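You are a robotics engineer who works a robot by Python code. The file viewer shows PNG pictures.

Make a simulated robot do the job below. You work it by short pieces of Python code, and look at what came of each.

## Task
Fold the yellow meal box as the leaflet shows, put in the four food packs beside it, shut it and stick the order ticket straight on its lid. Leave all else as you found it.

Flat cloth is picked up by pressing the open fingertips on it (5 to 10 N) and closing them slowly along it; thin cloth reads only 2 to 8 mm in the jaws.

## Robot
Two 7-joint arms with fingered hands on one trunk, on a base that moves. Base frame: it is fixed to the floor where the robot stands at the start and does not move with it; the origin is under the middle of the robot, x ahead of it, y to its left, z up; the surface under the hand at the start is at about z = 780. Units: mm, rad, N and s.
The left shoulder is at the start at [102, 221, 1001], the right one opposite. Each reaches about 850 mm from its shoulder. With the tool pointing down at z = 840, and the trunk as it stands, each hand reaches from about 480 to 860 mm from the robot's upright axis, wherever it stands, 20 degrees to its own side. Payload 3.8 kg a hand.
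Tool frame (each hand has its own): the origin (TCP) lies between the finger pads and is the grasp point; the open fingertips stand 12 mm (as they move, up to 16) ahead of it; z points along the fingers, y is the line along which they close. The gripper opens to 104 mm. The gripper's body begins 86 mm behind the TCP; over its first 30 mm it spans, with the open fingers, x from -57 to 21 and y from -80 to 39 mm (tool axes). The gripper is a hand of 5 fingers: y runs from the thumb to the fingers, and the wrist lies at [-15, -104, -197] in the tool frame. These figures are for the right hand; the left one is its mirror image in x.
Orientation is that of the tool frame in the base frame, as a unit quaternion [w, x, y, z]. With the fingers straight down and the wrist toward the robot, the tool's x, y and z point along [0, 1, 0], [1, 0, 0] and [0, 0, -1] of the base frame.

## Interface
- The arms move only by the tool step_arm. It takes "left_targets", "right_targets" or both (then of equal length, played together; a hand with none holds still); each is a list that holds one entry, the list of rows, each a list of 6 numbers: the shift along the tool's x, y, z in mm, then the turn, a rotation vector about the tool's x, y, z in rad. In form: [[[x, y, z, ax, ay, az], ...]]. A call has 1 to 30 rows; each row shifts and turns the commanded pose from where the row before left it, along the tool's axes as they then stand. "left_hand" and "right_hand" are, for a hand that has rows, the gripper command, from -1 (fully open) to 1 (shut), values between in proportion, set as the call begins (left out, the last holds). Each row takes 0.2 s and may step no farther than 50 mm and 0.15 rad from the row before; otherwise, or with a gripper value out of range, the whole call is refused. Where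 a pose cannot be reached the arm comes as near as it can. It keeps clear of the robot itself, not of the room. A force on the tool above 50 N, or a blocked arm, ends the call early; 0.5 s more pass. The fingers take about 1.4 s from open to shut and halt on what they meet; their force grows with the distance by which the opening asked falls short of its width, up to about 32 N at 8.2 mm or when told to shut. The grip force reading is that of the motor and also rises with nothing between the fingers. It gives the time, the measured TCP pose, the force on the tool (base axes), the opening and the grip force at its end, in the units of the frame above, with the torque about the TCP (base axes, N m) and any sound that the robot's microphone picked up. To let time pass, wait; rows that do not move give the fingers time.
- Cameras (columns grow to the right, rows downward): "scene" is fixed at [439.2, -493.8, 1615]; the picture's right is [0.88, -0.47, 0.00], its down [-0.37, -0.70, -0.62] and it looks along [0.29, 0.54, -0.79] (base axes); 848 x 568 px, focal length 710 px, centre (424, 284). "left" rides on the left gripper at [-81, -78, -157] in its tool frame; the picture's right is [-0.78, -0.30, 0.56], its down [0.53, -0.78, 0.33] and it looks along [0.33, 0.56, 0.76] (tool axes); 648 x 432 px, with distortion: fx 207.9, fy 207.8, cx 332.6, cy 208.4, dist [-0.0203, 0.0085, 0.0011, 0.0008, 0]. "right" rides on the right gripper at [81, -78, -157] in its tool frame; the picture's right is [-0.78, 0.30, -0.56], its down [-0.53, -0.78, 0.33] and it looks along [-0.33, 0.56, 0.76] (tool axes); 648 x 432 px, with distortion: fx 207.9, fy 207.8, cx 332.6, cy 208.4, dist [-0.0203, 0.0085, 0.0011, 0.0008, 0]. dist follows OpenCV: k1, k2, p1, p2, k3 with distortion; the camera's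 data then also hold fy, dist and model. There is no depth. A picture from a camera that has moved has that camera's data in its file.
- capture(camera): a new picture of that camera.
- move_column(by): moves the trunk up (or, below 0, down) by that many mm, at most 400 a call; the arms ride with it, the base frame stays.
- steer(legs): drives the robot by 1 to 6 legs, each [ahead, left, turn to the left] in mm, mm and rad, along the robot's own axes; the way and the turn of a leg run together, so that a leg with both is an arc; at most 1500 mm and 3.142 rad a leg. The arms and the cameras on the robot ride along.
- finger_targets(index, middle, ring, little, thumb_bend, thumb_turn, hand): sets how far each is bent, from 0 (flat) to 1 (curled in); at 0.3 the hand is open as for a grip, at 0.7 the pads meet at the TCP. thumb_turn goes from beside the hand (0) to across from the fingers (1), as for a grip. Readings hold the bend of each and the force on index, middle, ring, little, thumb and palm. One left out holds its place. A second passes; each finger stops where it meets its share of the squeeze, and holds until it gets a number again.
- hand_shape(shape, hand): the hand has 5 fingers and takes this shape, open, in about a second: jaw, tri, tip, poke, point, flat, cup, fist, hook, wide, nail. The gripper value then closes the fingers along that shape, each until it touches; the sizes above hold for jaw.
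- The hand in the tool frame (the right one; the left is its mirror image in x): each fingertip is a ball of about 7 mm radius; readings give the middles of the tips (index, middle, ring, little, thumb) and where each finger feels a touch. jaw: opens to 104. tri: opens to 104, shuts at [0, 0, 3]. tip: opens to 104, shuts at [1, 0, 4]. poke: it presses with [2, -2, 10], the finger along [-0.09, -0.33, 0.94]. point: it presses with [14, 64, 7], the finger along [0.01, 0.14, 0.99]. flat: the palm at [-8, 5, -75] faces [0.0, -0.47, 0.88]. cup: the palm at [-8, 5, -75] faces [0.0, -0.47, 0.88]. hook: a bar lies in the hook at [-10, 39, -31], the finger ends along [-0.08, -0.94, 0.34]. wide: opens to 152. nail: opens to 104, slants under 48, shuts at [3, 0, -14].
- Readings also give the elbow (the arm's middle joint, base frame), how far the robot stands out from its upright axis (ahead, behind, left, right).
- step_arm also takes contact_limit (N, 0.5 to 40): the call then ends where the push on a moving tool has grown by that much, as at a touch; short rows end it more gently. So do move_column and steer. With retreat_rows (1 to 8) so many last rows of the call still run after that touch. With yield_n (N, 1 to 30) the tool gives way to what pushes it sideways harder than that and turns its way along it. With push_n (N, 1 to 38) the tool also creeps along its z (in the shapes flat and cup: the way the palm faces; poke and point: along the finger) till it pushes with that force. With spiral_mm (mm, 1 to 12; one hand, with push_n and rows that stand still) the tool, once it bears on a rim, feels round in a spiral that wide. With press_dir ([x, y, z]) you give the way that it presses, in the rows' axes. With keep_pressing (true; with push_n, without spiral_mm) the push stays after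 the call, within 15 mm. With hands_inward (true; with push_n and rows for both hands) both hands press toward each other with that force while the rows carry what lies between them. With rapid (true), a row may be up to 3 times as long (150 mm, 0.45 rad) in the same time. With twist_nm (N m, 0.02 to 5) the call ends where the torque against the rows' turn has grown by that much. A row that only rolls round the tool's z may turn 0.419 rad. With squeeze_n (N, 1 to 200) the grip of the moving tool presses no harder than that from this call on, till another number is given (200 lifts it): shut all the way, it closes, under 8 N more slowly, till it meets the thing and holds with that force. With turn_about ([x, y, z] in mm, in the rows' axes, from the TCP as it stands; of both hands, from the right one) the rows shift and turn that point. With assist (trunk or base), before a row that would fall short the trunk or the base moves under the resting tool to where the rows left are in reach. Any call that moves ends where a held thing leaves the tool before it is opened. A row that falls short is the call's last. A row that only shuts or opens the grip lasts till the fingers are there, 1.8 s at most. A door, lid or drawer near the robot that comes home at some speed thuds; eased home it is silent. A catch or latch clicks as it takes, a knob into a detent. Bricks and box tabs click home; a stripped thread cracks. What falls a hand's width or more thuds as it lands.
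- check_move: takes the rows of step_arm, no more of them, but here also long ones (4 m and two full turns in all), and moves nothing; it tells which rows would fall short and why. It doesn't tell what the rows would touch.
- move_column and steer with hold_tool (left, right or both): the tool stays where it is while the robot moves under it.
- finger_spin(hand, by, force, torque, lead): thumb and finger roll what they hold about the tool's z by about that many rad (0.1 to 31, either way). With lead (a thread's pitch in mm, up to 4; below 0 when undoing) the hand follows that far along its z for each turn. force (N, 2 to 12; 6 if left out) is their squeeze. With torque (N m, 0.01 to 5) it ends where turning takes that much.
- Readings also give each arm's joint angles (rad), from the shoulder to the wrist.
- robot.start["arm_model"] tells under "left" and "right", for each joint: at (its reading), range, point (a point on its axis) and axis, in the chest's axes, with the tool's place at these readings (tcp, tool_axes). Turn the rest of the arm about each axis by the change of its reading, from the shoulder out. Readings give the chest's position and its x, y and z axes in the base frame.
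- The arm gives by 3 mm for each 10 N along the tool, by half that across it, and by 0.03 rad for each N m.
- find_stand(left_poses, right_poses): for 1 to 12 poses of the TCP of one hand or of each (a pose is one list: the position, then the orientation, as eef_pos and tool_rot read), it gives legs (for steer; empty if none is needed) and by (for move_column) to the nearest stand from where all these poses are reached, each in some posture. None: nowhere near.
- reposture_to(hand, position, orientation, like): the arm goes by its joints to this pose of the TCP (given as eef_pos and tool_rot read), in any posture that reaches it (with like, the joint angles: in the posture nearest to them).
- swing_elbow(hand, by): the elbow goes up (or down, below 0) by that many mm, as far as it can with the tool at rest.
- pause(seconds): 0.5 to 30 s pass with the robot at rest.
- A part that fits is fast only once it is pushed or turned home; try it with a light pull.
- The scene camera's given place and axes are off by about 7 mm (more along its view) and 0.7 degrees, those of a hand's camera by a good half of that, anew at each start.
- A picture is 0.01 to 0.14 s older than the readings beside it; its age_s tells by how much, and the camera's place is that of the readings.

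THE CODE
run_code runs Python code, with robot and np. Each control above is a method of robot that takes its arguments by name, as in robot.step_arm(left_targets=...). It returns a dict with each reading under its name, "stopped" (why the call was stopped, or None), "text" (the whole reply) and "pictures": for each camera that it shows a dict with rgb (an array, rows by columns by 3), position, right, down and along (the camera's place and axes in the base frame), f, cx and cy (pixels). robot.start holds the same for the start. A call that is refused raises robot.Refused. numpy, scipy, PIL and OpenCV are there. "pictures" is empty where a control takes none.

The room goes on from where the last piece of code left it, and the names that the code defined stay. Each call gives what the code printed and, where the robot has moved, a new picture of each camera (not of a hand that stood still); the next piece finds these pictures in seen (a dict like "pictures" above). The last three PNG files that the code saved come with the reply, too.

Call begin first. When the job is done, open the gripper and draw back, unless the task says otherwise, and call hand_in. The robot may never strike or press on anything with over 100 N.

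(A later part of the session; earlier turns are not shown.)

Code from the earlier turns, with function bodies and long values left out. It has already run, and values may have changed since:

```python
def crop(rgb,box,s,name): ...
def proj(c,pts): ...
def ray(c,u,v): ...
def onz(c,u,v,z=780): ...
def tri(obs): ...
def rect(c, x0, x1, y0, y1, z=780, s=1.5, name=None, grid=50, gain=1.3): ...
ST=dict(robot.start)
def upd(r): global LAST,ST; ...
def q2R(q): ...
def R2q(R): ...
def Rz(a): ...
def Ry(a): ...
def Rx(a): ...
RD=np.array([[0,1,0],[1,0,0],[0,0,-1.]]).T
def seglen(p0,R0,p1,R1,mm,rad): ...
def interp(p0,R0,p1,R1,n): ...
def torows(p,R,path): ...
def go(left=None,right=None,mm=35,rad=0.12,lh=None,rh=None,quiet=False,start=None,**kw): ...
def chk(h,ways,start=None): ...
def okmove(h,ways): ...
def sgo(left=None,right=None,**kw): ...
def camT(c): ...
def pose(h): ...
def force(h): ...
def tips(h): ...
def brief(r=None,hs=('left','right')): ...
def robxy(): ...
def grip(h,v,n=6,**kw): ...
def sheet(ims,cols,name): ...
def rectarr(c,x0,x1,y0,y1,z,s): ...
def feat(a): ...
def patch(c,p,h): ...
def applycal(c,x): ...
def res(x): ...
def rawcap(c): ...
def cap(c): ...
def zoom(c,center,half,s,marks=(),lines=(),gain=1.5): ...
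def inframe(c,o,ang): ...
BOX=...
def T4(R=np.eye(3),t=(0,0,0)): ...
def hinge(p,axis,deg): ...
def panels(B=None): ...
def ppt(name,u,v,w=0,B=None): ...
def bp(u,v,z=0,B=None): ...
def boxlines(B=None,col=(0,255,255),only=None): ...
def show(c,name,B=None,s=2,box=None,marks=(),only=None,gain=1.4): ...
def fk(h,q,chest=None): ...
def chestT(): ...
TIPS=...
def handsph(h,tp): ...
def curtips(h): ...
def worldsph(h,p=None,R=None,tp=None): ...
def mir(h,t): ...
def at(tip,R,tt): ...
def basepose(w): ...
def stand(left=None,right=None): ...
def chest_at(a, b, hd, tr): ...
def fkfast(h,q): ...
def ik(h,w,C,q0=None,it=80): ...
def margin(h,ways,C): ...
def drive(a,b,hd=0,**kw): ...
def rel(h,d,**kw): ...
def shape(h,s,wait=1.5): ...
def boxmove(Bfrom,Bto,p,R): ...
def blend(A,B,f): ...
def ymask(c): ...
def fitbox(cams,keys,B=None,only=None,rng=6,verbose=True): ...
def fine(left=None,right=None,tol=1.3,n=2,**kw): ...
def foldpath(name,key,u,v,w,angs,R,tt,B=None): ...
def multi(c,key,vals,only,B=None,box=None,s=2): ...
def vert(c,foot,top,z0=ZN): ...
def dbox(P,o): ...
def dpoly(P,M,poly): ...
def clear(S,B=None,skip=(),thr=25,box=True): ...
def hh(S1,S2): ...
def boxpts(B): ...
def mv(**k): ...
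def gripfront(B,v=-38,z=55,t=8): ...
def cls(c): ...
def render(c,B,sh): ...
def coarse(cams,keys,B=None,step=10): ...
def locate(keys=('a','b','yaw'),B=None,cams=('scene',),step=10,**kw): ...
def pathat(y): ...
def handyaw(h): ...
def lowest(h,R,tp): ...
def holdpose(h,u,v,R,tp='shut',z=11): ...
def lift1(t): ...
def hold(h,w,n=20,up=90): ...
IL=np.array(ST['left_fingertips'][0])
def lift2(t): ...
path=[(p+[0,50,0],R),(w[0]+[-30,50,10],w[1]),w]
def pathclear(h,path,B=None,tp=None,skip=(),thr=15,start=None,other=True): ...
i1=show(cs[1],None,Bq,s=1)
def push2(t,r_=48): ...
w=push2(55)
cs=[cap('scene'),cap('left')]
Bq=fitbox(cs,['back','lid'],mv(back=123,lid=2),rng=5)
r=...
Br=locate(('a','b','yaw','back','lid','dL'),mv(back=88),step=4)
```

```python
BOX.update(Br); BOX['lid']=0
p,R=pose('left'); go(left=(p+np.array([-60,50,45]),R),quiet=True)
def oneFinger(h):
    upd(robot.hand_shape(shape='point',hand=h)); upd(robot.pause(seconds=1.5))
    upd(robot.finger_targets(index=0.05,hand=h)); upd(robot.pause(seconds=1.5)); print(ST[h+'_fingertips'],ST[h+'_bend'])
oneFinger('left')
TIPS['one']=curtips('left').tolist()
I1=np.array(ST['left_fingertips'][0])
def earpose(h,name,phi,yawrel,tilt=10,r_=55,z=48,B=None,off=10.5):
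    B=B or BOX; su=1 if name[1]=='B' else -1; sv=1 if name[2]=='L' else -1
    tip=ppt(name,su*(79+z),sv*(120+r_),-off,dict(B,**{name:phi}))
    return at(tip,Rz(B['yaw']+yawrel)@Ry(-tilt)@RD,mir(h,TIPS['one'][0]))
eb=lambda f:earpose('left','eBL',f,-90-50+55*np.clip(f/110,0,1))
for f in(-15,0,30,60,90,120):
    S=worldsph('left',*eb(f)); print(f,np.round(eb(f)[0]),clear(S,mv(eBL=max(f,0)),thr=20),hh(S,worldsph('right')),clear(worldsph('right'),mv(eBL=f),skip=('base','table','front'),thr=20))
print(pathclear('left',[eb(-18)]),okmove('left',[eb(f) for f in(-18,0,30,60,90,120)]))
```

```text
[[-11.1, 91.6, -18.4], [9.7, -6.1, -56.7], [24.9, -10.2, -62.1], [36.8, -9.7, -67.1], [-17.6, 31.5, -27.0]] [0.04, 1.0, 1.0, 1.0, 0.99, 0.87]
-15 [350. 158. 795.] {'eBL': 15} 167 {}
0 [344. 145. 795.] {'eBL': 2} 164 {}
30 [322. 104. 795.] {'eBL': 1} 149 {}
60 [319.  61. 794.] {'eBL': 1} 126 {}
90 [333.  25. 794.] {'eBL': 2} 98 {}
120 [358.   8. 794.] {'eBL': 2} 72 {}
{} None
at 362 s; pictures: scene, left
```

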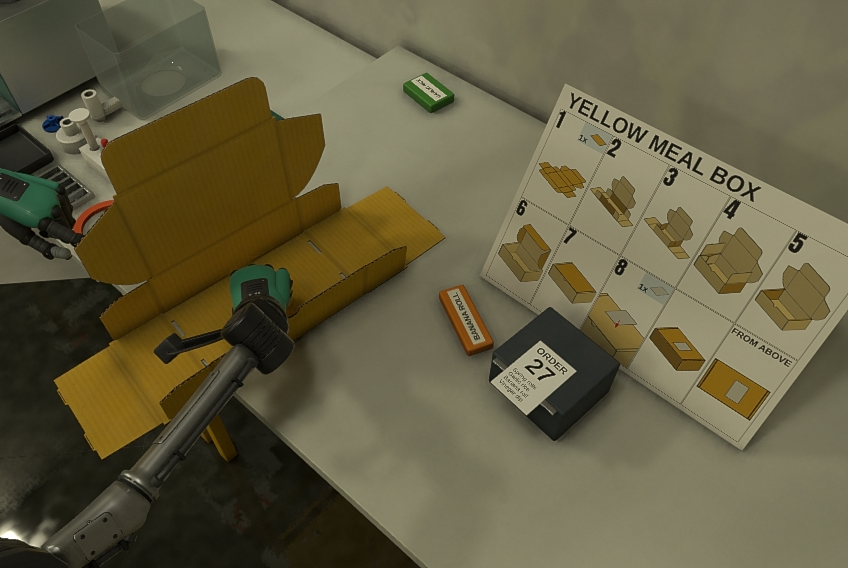

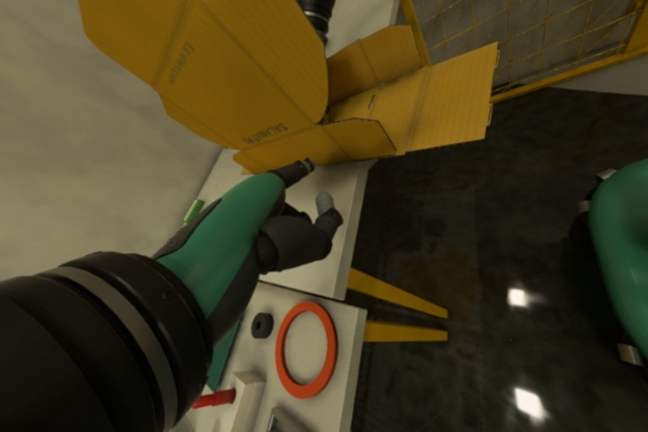

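```python
go(left=eb(-18),mm=20,quiet=True); fine(left=eb(-18))
for A in((-8,0,10,20,30),(40,50,60,70),(80,90,98,105)):
    r=go(left=[eb(t) for t in A],mm=7,rad=0.06,quiet=True); print(np.round(force('left'),1),r['left_finger forces'],np.round(force('right'),1))
    if r['stopped']: break
cs=[cap('scene'),cap('left'),cap('right')]
Bq=fitbox(cs,['eBL'],mv(eBL=103),rng=5)
i=[multi(cs[2],'eBL',[95,105,115],['eBL'],s=1),multi(cs[0],'eBL',[95,105,115],['eBL'],box=(60,200,320,400),s=2.2)]
r=go(left=[eb(t) for t in(95,85,75,65,55)],mm=7,rad=0.06,quiet=True); print(r['left_finger forces'])
cs=[cap('scene'),cap('left'),cap('right')]
i+=[multi(cs[2],'eBL',[70,80,90],['eBL'],s=1),multi(cs[0],'eBL',[70,80,90],['eBL'],box=(60,200,320,400),s=2.2)]
sheet(i,2,'a.png')
```

```text
[-0.7  1.5  0.6] [2.0, 0.1, 0.0, 0.0, 0.0, 0.0] [-2.  -2.1 19.7]
  ! left off by 4.1 mm 1.0 deg
[-5.2  7.5  3.6] [8.7, 0.0, 0.0, 0.0, 0.0, 0.1] [-0.1 -2.9 19.4]
[-3.2  7.7  7.8] [8.2, 1.8, 0.1, 0.1, 0.0, 0.0] [ 1.  -4.  19.2]
{'eBL': 98.2} n 112 med 0.75
  ! left off by 4.2 mm 1.7 deg
[0.0, 0.1, 0.0, 0.1, 0.1, 0.0]
at 375 s; pictures: scene, left, a.png
```

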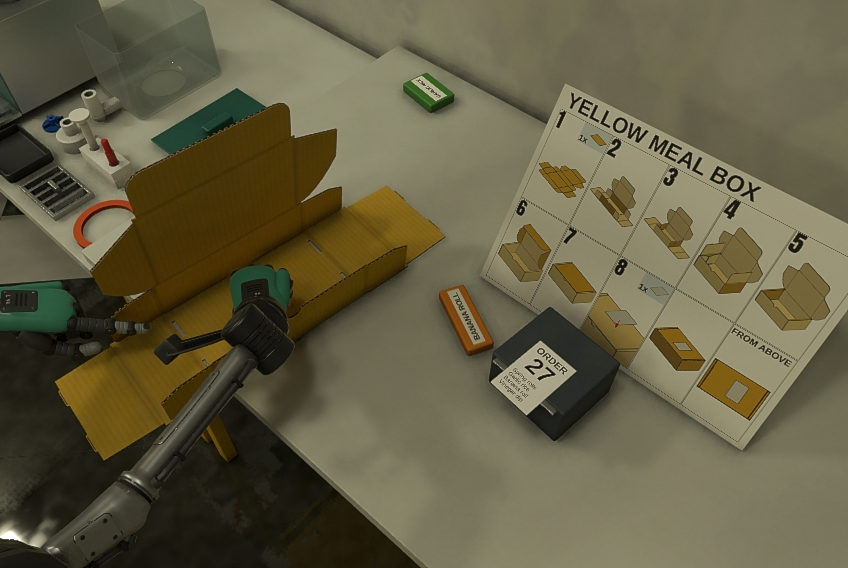

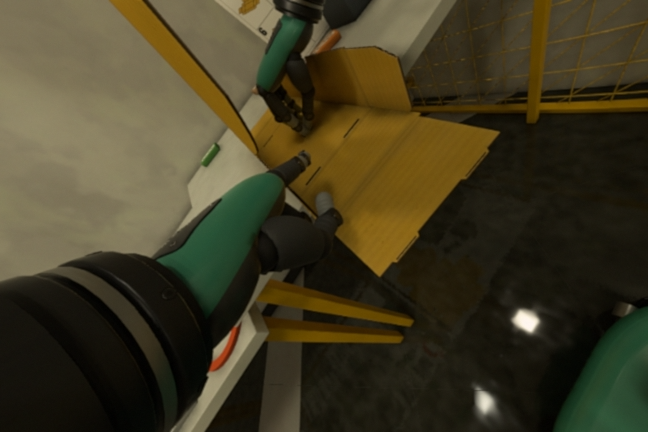

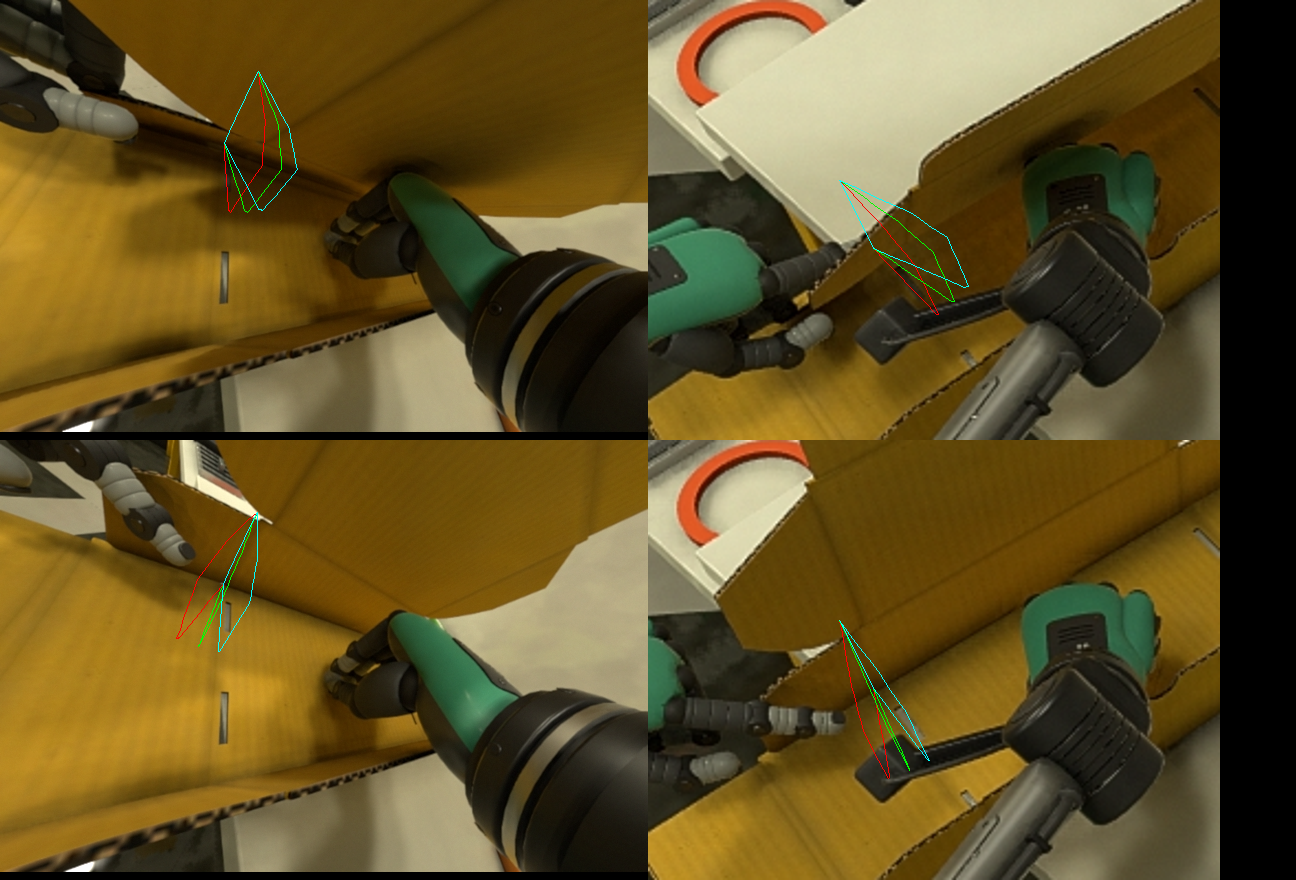

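```python
def bdir(u,v,z=0): return Rz(BOX['yaw'])@np.array([u,v,z],float)
print(np.round(force('left'),1))
rel('left',bdir(-5,80,10),mm=12,quiet=True)
Br=locate(('a','b','yaw','back','lid','dL','eBL'),mv(back=97,eBL=5),cams=('scene','left'),step=4)
sheet([show(cap('scene'),None,Br,box=(40,40,480,480),s=1.5),show(cap('left'),None,Br,s=1),show(cap('right'),None,Br,s=1)],2,'a.png')
```

```text
[-0.2  0.7  0.6]
{'a': 541.5, 'b': -48.8, 'yaw': 83.0, 'back': 96.2, 'lid': 5.1, 'dL': 12.8, 'eBL': 1.5} n 348 med 0.35
at 378 s; pictures: scene, left, a.png
```

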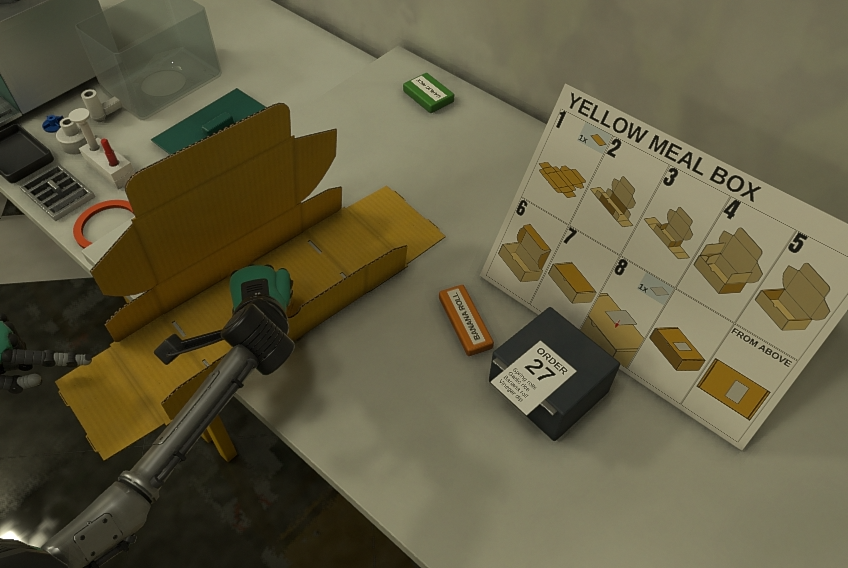

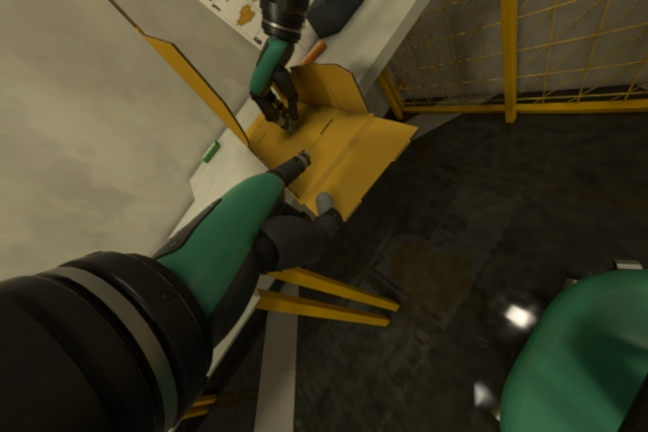

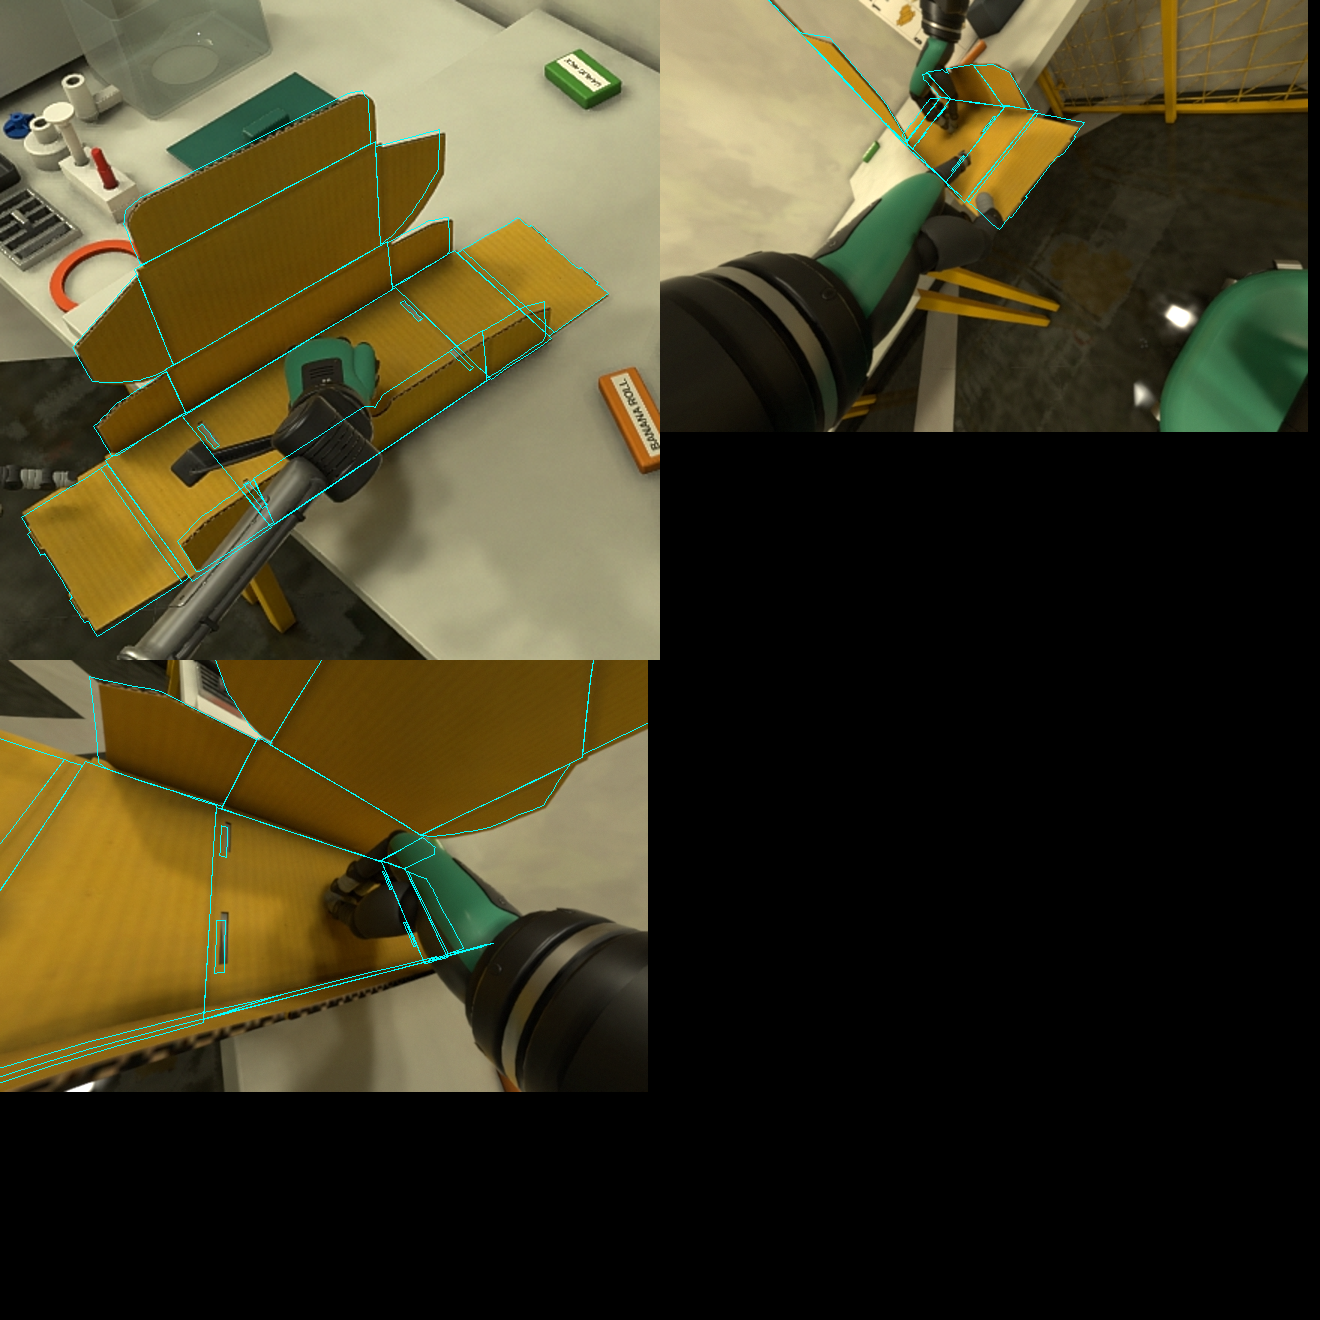

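```python
BOX.update(Br)
def unhold(h,up=15):
    p,R=pose(h); go(**{h:(p+[0,0,up+8],R)},mm=6,quiet=True)
unhold('right',10)
rel('left',bdir(30,40,30),quiet=True)
drive(-95,35,hold_tool='right')
BOX.update(locate(('a','b','yaw','back','lid'),cams=('scene','left'),step=4))
Rh=Rz(BOX['yaw'])@Ry(-18)@RD
TH_=np.array([0,-59,2.5])
hw=at(bp(-45,35,11),Rh,TH_)
half=[[6,34,4],[-11,34,4],[-27,34,0],[-42,36,-12],[0,-59,2.5]]
print(clear(worldsph('right',*hw,half),thr=30)); print(clear(worldsph('right',*hw,'jaw'),thr=30))
print((Rz(-BOX['yaw'])@((np.array(TIPS['jaw'])@Rh.T+hw[0])-bp(0,0,0)).T).T.round())
w1=(hw[0]+[0,0,25],Rh)
print(pathclear('right',[w1],skip=('table',)),okmove('right',[w1,hw]),np.round(pose('right')[0]),np.round(w1[0]))
```

```text
! right off by 14.3 mm 0.7 deg
at [-96.7  33.5   0.2] None
{'a': 541.5, 'b': -47.5, 'yaw': 82.2, 'back': 99.0, 'lid': 2.4} n 316 med 0.53
{'front': -4, 'base': 2, 'table': 4, 'lid': 5, 'back': 6}
{'front': -5, 'back': -4, 'lid': -1, 'base': 2, 'table': 4}
[[ 67.  41.  47.]
 [ 68.  24.  46.]
 [ 67.   7.  50.]
 [ 59.  -8.  67.]
 [-46.  35.  11.]]
{'front': 0, 'base': 12} None [518. -64. 798.] [508. -32. 837.]
at 382 s; pictures: scene, right, left
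```

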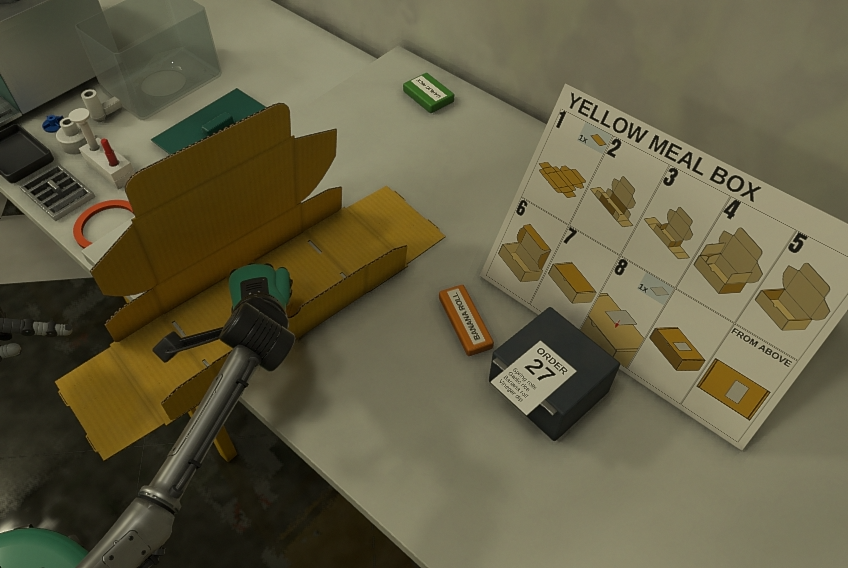

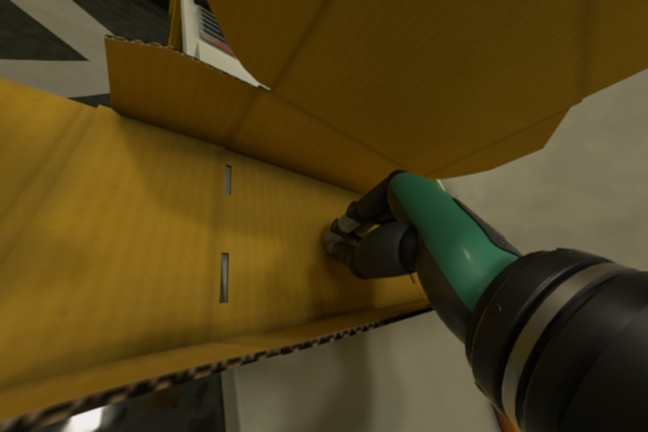

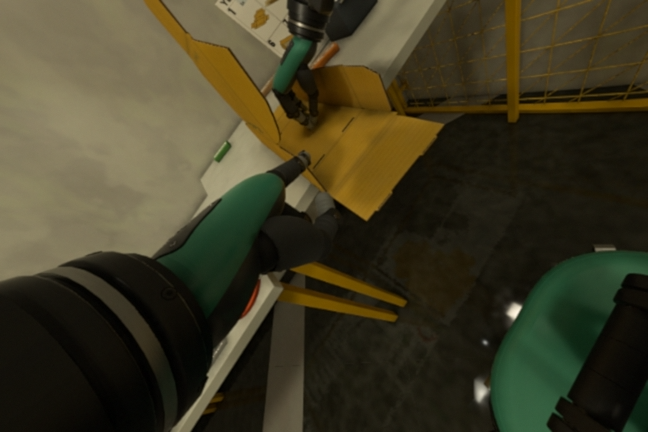

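```python
def unhold(h,up=15):
    p,R=pose(h); go(**{h:(p+[0,0,up+12],R)},mm=6,quiet=True); fine(**{h:(p+[0,0,up],R)},tol=3)
Rh=Rz(BOX['yaw'])@Ry(-15)@RD
hw=at(bp(-37,35,11),Rh,[0,-43,3])
tp70=[[6,42,4],[-11,42,4],[-27,42,0],[-42,43,-12],[0,-43,3]]
print(clear(worldsph('right',*hw,tp70),thr=30))
w1=(hw[0]+[0,0,18],Rh)
p,R=pose('right')
go(right=[(p+[0,0,18],R),w1],mm=10,rad=0.07,quiet=True); fine(right=w1)
grip('right',-0.35,7,squeeze_n=200); print(ST['right_fingertips'])
def press(h,n=20,depth=32):
    p,R=pose(h); r=upd(robot.step_arm(**{h+'_targets':[torows(p,R,interp(p,R,p+[0,0,-depth],R,int(depth/3)))]},contact_limit=4))
    if not r['stopped']: print('NO TOUCH'); return
    repress(h,n)
def repress(h,n=20):
    p,R=pose(h)
    r=upd(robot.step_arm(**{h+'_targets':[[[0]*6]*7]},push_n=n,press_dir=[float(x) for x in R.T@np.array([0,0,-1.])],keep_pressing=True)); brief(r,(h,))
press('right',18)
def inbox(P): return ((np.array(P)-bp(0,0,0))@Rz(BOX['yaw']))
BOX.update(locate(('a','b','yaw','back','lid'),cams=('scene','left'),step=4)); print(inbox(tips('right')).round())
```

```text
{'front': -4, 'base': 2, 'table': 4, 'back': 8, 'lid': 8}
[[5.6, 41.9, 3.7], [-11.3, 42.0, 3.5], [-27.7, 43.4, -0.2], [-42.8, 43.7, -13.0], [-0.1, -43.0, 3.4]]
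t 390.2 stopped: None
  right [507.9 -38.2 805.4] z [ 0.04  0.24 -0.97] y [0.13 0.96 0.24] F [-1.8 -1.6 17.1] w 71.6 ff [0.0, 0.0, 0.0, 0.0, 17.4, 0.0]
{'a': 541.8, 'b': -47.5, 'yaw': 82.2, 'back': 99.0, 'lid': 2.5} n 325 med 0.7
[[ 46.  40.  32.]
 [ 46.  23.  32.]
 [ 47.   7.  36.]
 [ 44.  -8.  49.]
 [-36.  35.  12.]]
at 390 s; pictures: scene, right
```

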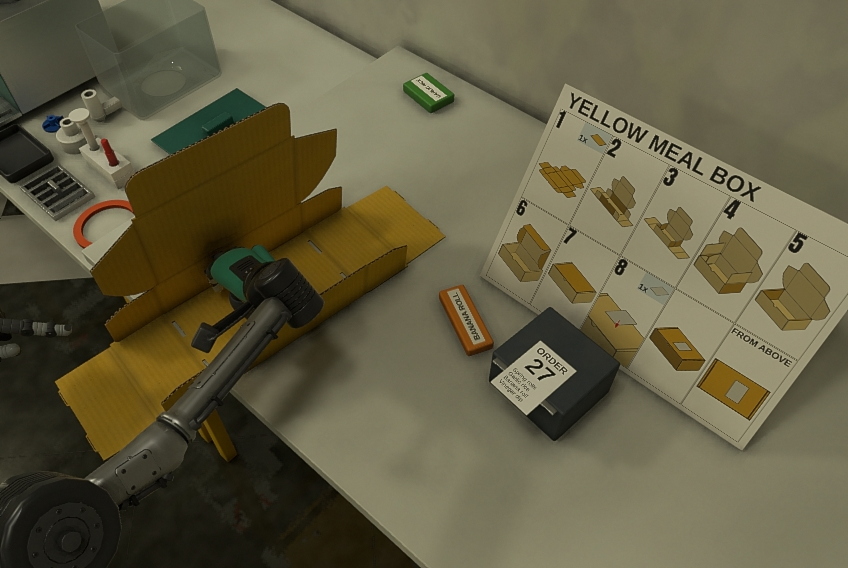

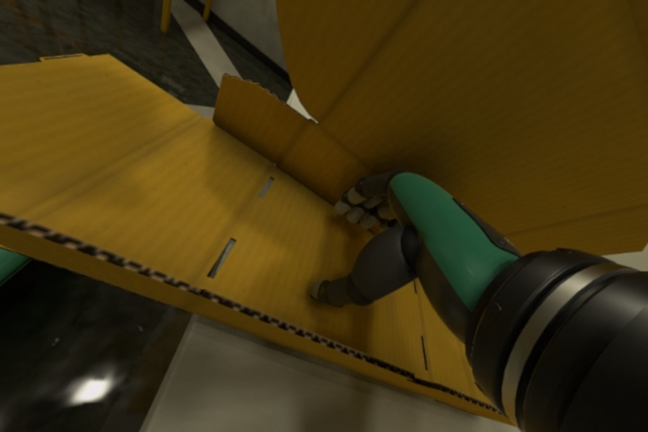

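```python
def fing(h,b,wait=1.0,little=None):
    upd(robot.finger_targets(index=b,middle=b,ring=b,little=b if little is None else little,hand=h)); upd(robot.pause(seconds=wait))
def st(keys=('back','lid'),B=None,cams=('scene',)):
    return locate(('a','b','yaw')+tuple(keys),B,cams=cams,step=5)
for b in(0.27,0.17):
    fing('right',b,little=0.4); print(b,inbox(tips('right'))[:3].round().tolist(),ST['right_finger forces'],np.round(force('right'),1)); Bq=st(B=Bq if b<0.2 else BOX)
fing('right',0.45); print(inbox(tips('right'))[:3].round().tolist(),ST['right_finger forces']); Br=st(B=mv(back=92,eBL=2))
```

```text
0.27 [[62.0, 40.0, 38.0], [65.0, 23.0, 35.0], [66.0, 6.0, 42.0]] [0.0, 0.0, 0.0, 0.0, 16.1, 0.0] [-2.4 -1.1 16.2]
{'a': 541.5, 'b': -48.5, 'yaw': 82.3, 'back': 89.8, 'lid': 1.3} n 163 med 0.39
0.17 [[78.0, 42.0, 51.0], [88.0, 22.0, 48.0], [78.0, 4.0, 52.0]] [0.0, 1.5, 0.0, 0.1, 16.0, 0.0] [-1.5 -1.7 15.9]
{'a': 541.6, 'b': -48.1, 'yaw': 82.1, 'back': 67.3, 'lid': 1.0} n 168 med 0.44
[[53.0, 42.0, 31.0], [84.0, 24.0, 44.0], [46.0, 8.0, 34.0]] [0.1, 1.1, 0.0, 0.1, 15.8, 0.0]
{'a': 541.6, 'b': -48.2, 'yaw': 82.1, 'back': 70.9, 'lid': 0.7} n 168 med 0.38
at 397 s; pictures: scene, right
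```

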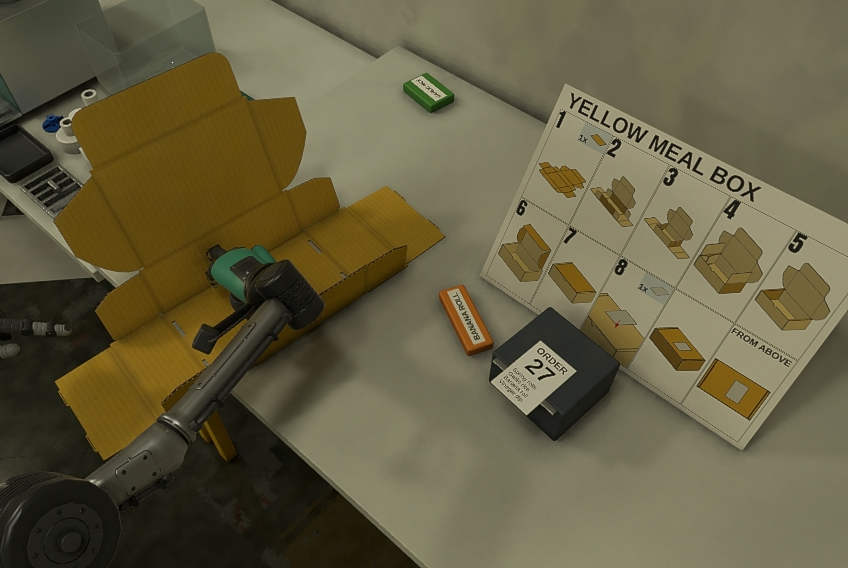

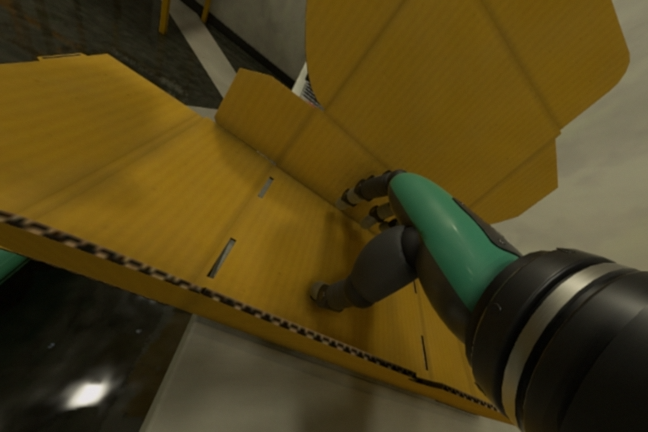

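```python
for i in range(2):
    fing('right',0.45); print(ST['right_bend'],inbox(tips('right'))[:3].round().tolist(),ST['right_finger forces'],LAST['text'][-300:])
Br=st(B=mv(back=85,eBL=2))
```

```text
[0.45, 0.24, 0.45, 0.45, 0.41, 0.99] [[44.0, 41.0, 31.0], [74.0, 24.0, 39.0], [44.0, 7.0, 35.0]] [0.1, 0.0, 0.1, 0.0, 15.7, 0.0] 1.37]
right_elbow: [257.9, -169.9, 1012.5]
trunk travel left (down, up): [-251.0, 205.0]
robot x, y, heading: [-102.3, -2.5, 0.362]
stands out: [665.0, 374.0, 493.0, 355.0]
chest position: [-99.9, -1.2, 1179.7]
chest axes: [[0.9303, 0.35, -0.1099], [-0.3521, 0.936, -0.0004], [0.1028, 0.039, 0.9939]]
[0.45, 0.45, 0.45, 0.45, 0.41, 0.99] [[44.0, 41.0, 31.0], [45.0, 23.0, 31.0], [44.0, 7.0, 35.0]] [0.1, 0.0, 0.1, 0.0, 15.5, 0.0] 1.37]
right_elbow: [257.9, -169.9, 1012.5]
trunk travel left (down, up): [-251.0, 205.0]
robot x, y, heading: [-102.3, -2.5, 0.362]
stands out: [665.0, 374.0, 493.0, 355.0]
chest position: [-99.9, -1.2, 1179.7]
chest axes: [[0.9303, 0.35, -0.1099], [-0.3521, 0.936, -0.0004], [0.1028, 0.039, 0.9939]]
{'a': 541.8, 'b': -48.3, 'yaw': 82.2, 'back': 79.2, 'lid': 0.9} n 165 med 0.38
at 401 s; pictures: scene, right
```

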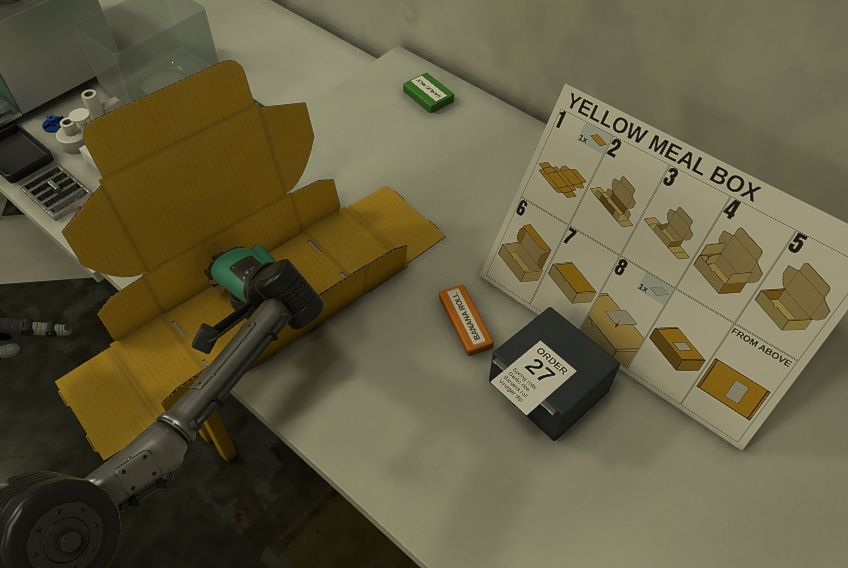

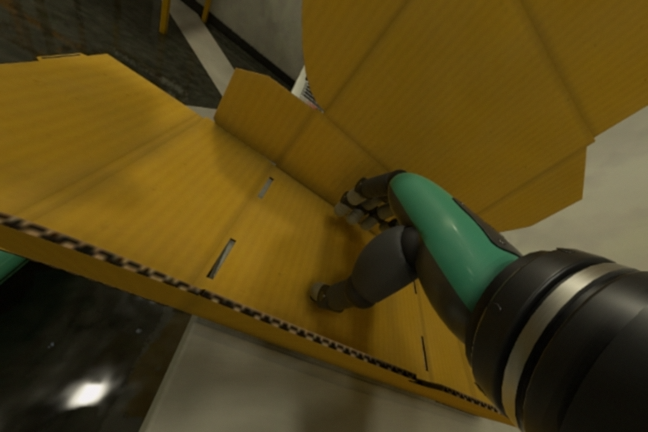

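```python
BOX.update(Br)
unhold('right',14)
grip('right',1.0,8,squeeze_n=5); print(ST['right_fingertips'])
Rh=Rz(BOX['yaw']-20)@Ry(-14)@RD
hw=at(bp(-17,40,11),Rh,[0,-7,3])
print(clear(worldsph('right',*hw),mv(back=124,lid=2),thr=30),inbox(np.array(TIPS['flat'])@Rh.T+hw[0]).round())
w1=(hw[0]+[0,0,16],Rh); print(pathclear('right',[w1]))
go(right=w1,mm=10,rad=0.07,quiet=True); fine(right=w1)
cs=[cap('scene'),cap('right')]
BOX.update(st())
sheet([multi(cs[1],'front',[82,86,90],['front'],s=1.2),multi(cs[0],'front',[82,86,90],['front'],box=(260,220,440,360),s=4)],2,'a.png')
```

```text
! right off by 9.8 mm 0.7 deg
[[6.0, 4.0, 4.1], [-11.0, 2.8, 3.5], [-28.0, 3.9, -0.2], [-42.4, 4.9, -12.3], [-0.1, -5.0, 2.2]]
{'lid': 0, 'front': 2, 'base': 3, 'table': 5, 'back': 18, 'dL': 24} [[ 75.  19.  63.]
 [ 77.  -6.  59.]
 [ 61. -24.  63.]
 [ 31. -36.  69.]
 [ 43.  61.  76.]]
{'front': 5}
{'a': 541.7, 'b': -48.3, 'yaw': 82.3, 'back': 79.3, 'lid': 0.8} n 170 med 0.35
at 409 s; pictures: scene, right, a.png
```

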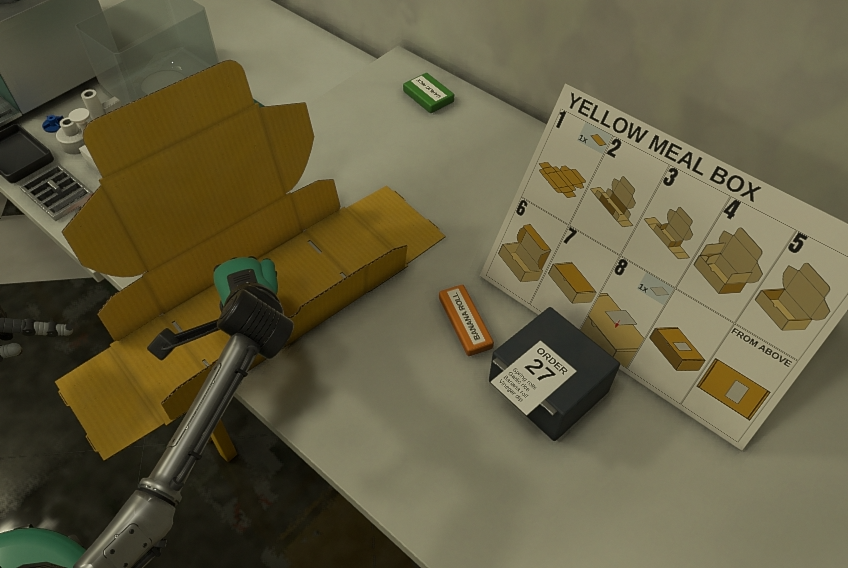

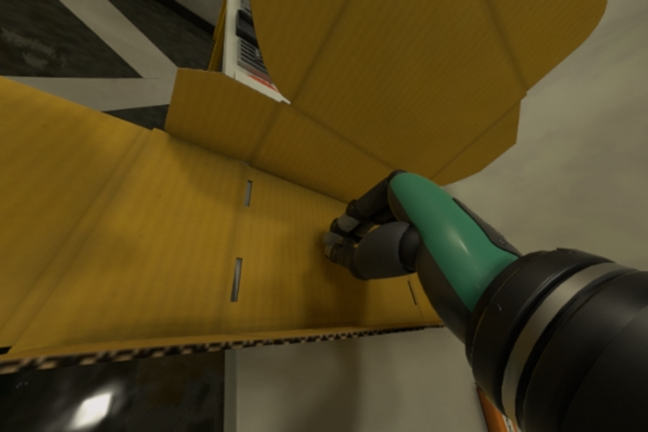

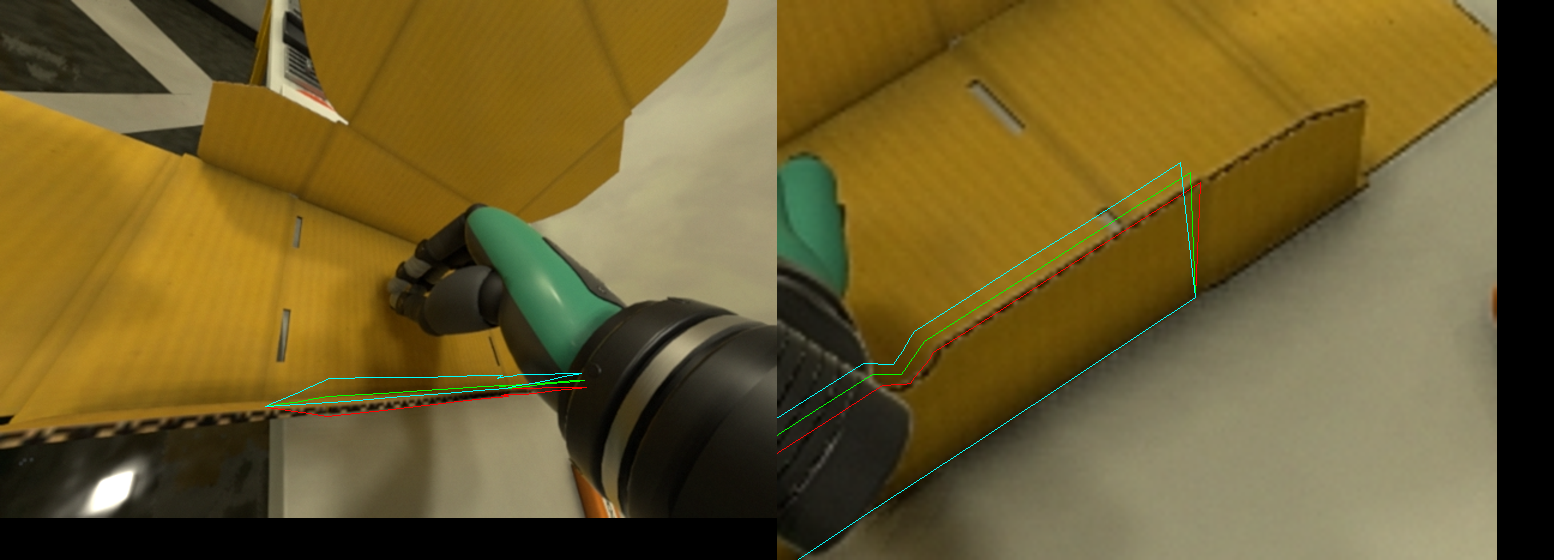

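```python
BOX['front']=84
Rh=Rz(BOX['yaw'])@Ry(-15)@RD
hw=at(bp(-37,35,11),Rh,[0,-43,3]); w1=(hw[0]+[0,0,16],Rh)
go(right=w1,mm=10,rad=0.07,quiet=True); fine(right=w1)
grip('right',-0.35,7,squeeze_n=200)
press('right',18)
fing('right',0.25,little=0.4); fing('right',0.25,0.5,little=0.4); print(ST['right_bend'],inbox(tips('right')).round().tolist())
repress('right',18)
BOX.update(st()); BOX['back']=87
def eb(f,z=36): return earpose('left','eBL',f,-90-50+55*np.clip(f/110,0,1),tilt=14,r_=58,z=z)
p,R=pose('left'); w=eb(-25)
path=[(p+bdir(70,0,0),R),(w[0]+bdir(15,30,10),w[1]),w]
print(pathclear('left',path,mv(back=79)),okmove('left',path+[eb(f) for f in(0,30,60,90,120)]))
for f in(0,30,60,90,120):
    S=worldsph('left',*eb(f)); print(f,clear(S,mv(eBL=max(f,0)),thr=20),hh(S,worldsph('right')),clear(worldsph('right'),mv(eBL=f),skip=('base','table','front','back','lid'),thr=20))
```

```text
t 416.7 stopped: None
  right [509.9 -40.3 805.1] z [ 0.03  0.23 -0.97] y [0.13 0.96 0.24] F [-1.1 -1.6 18.2] w 72.9 ff [0.0, 0.0, 0.1, 0.0, 18.5, 0.0]
[0.25, 0.26, 0.25, 0.4, 0.47, 0.98] [[67.0, 40.0, 41.0], [69.0, 20.0, 39.0], [69.0, 4.0, 43.0], [47.0, -11.0, 51.0], [-36.0, 33.0, 10.0]]
t 421.6 stopped: None
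  right [509.9 -40.2 805.1] z [ 0.04  0.23 -0.97] y [0.14 0.96 0.24] F [-2.  -1.5 17.7] w 93.3 ff [0.0, 0.0, 0.1, 0.1, 17.9, 0.0]
{'a': 541.7, 'b': -48.3, 'yaw': 82.2, 'back': 79.2, 'lid': 0.9} n 165 med 0.37
{} None
0 {'eBL': -2} 123 {}
30 {'eBL': -3} 118 {}
60 {'eBL': -3} 103 {}
90 {'eBL': -2} 80 {}
120 {'eBL': -2} 53 {}
at 422 s; pictures: scene, right
```

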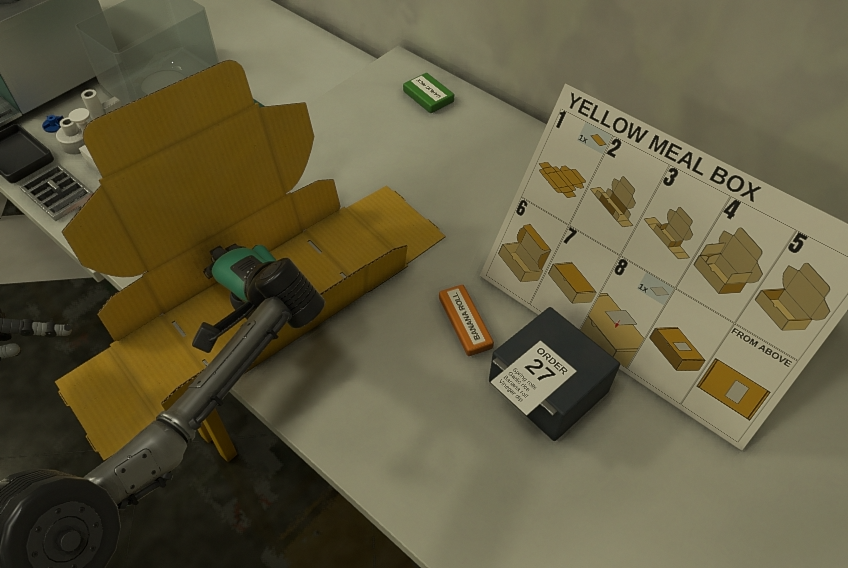

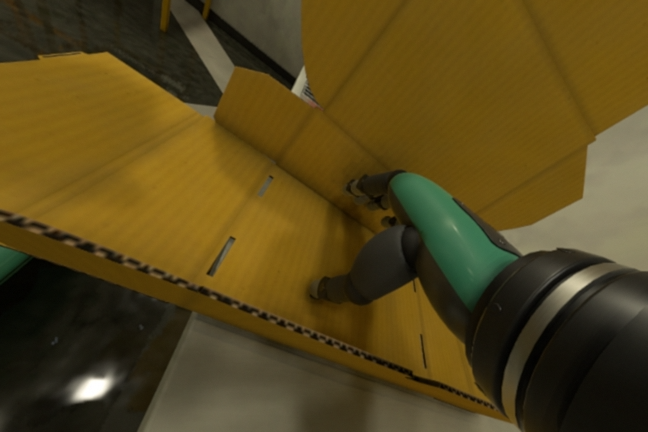

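```python
TIPS['one']=curtips('left').tolist(); print(TIPS['one'])
w=eb(-25); p,R=pose('left'); path=[(p+bdir(70,0,0),R),(w[0]+bdir(15,30,10),w[1]),w]
go(left=path,mm=20,quiet=True); fine(left=w)
for A in((-15,-5,5,15),(25,33,40)):
    r=go(left=[eb(t) for t in A],mm=6,rad=0.06,quiet=True); print(np.round(force('left'),1),r['left_finger forces'],np.round(force('right'),1),r['right_finger forces'])
Bq=st(('back','lid','eBL'),mv(eBL=35))
sheet([show(cap('scene'),None,Bq,box=(40,160,340,420),s=2.2),show(cap('right'),None,Bq,s=1.2)],2,'a.png')
```

```text
[[11.5, 97.2, -24.4], [-9.8, -7.2, -57.5], [-24.9, -10.2, -62.1], [-36.8, -9.7, -67.1], [17.6, 31.5, -27.0]]
  ! left off by 3.4 mm 0.5 deg
[ 0.5  0.7 -0.3] [0.8, 0.1, 0.1, 0.0, 0.0, 0.1] [-2.  -0.5 16.8] [0.1, 0.1, 0.0, 0.0, 17.5, 0.0]
[-1.1  1.1 -0.5] [0.9, 0.1, 0.1, 0.0, 0.1, 0.0] [-1.3 -1.5 17.3] [0.0, 0.9, 0.0, 0.1, 17.9, 0.0]
{'a': 542.0, 'b': -48.5, 'yaw': 82.3, 'back': 89.8, 'lid': 0.8, 'eBL': 44.3} n 158 med 0.26
at 431 s; pictures: scene, left, a.png
```

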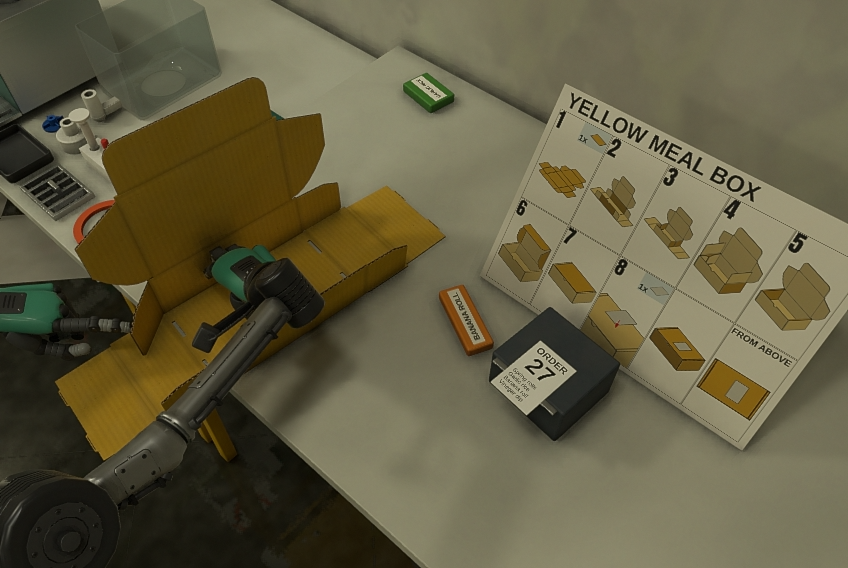

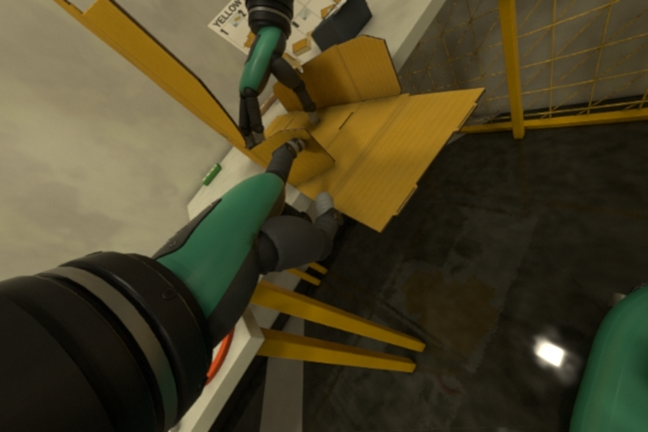

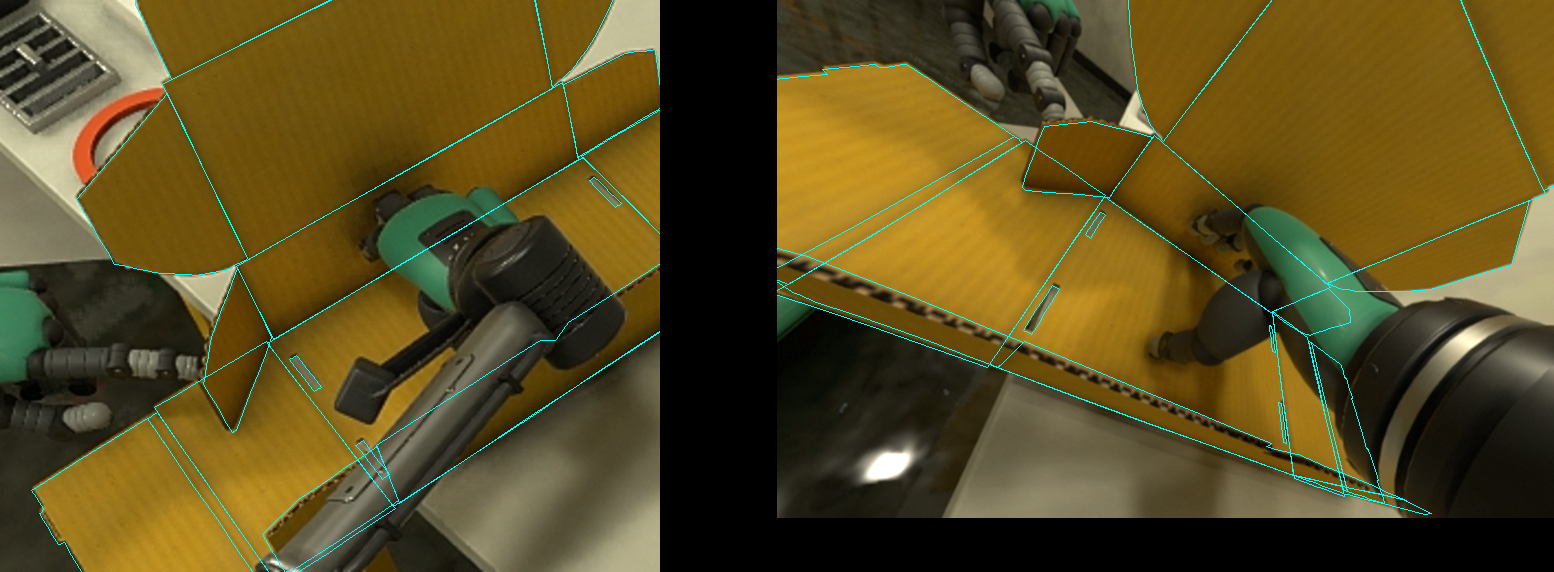

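```python
BOX.update(Bq)
for A in((50,60,70),(80,90),(99,108)):
    r=go(left=[eb(t) for t in A],mm=6,rad=0.06,quiet=True); print(np.round(force('left'),1),r['left_finger forces'],r['right_finger forces'])
    if r['left_finger forces'][0]>4: break
c1=cap('right'); s1=cap('scene')
go(left=[eb(t) for t in(98,88,78,68,58)],mm=7,rad=0.06,quiet=True)
c2=cap('right'); s2=cap('scene')
sheet([multi(c1,'eBL',[100,110,120],['eBL'],box=(180,60,400,260),s=3),multi(s1,'eBL',[100,110,120],['eBL'],box=(120,240,260,360),s=5),multi(c2,'eBL',[70,80,90],['eBL'],box=(180,60,400,260),s=3),multi(s2,'eBL',[70,80,90],['eBL'],box=(120,240,260,360),s=5)],2,'a.png')
```

```text
t 432.9 stopped: stopped in row 9 (right hand): the held thing left the tool; the commanded pose is now the measured one
  left [317.   51.2 769. ] z [ 0.22 -0.1  -0.97] y [ 0.88 -0.41  0.24] F [-0.   0.5 -0.8] w 59.3 ff [0.8, 0.1, 0.1, 0.0, 0.1, 0.0]
  > stopped in row 9 (right hand): the held thing left the tool; the commanded pose is now the measured one
  ! left off by 7.7 mm 1.9 deg
[-0.   0.5 -0.8] [0.8, 0.1, 0.1, 0.0, 0.1, 0.0] [0.0, 0.1, 0.0, 0.0, 17.4, 0.1]
[-1.3  0.6  0.5] [0.6, 0.0, 0.0, 0.1, 0.0, 0.0] [0.1, 0.0, 0.1, 0.0, 17.5, 0.1]
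[-1.7 -0.3  0.5] [0.6, 0.0, 0.0, 0.0, 0.0, 0.0] [0.0, 0.1, 0.1, 0.0, 17.6, 0.0]
at 439 s; pictures: scene, left, a.png
```

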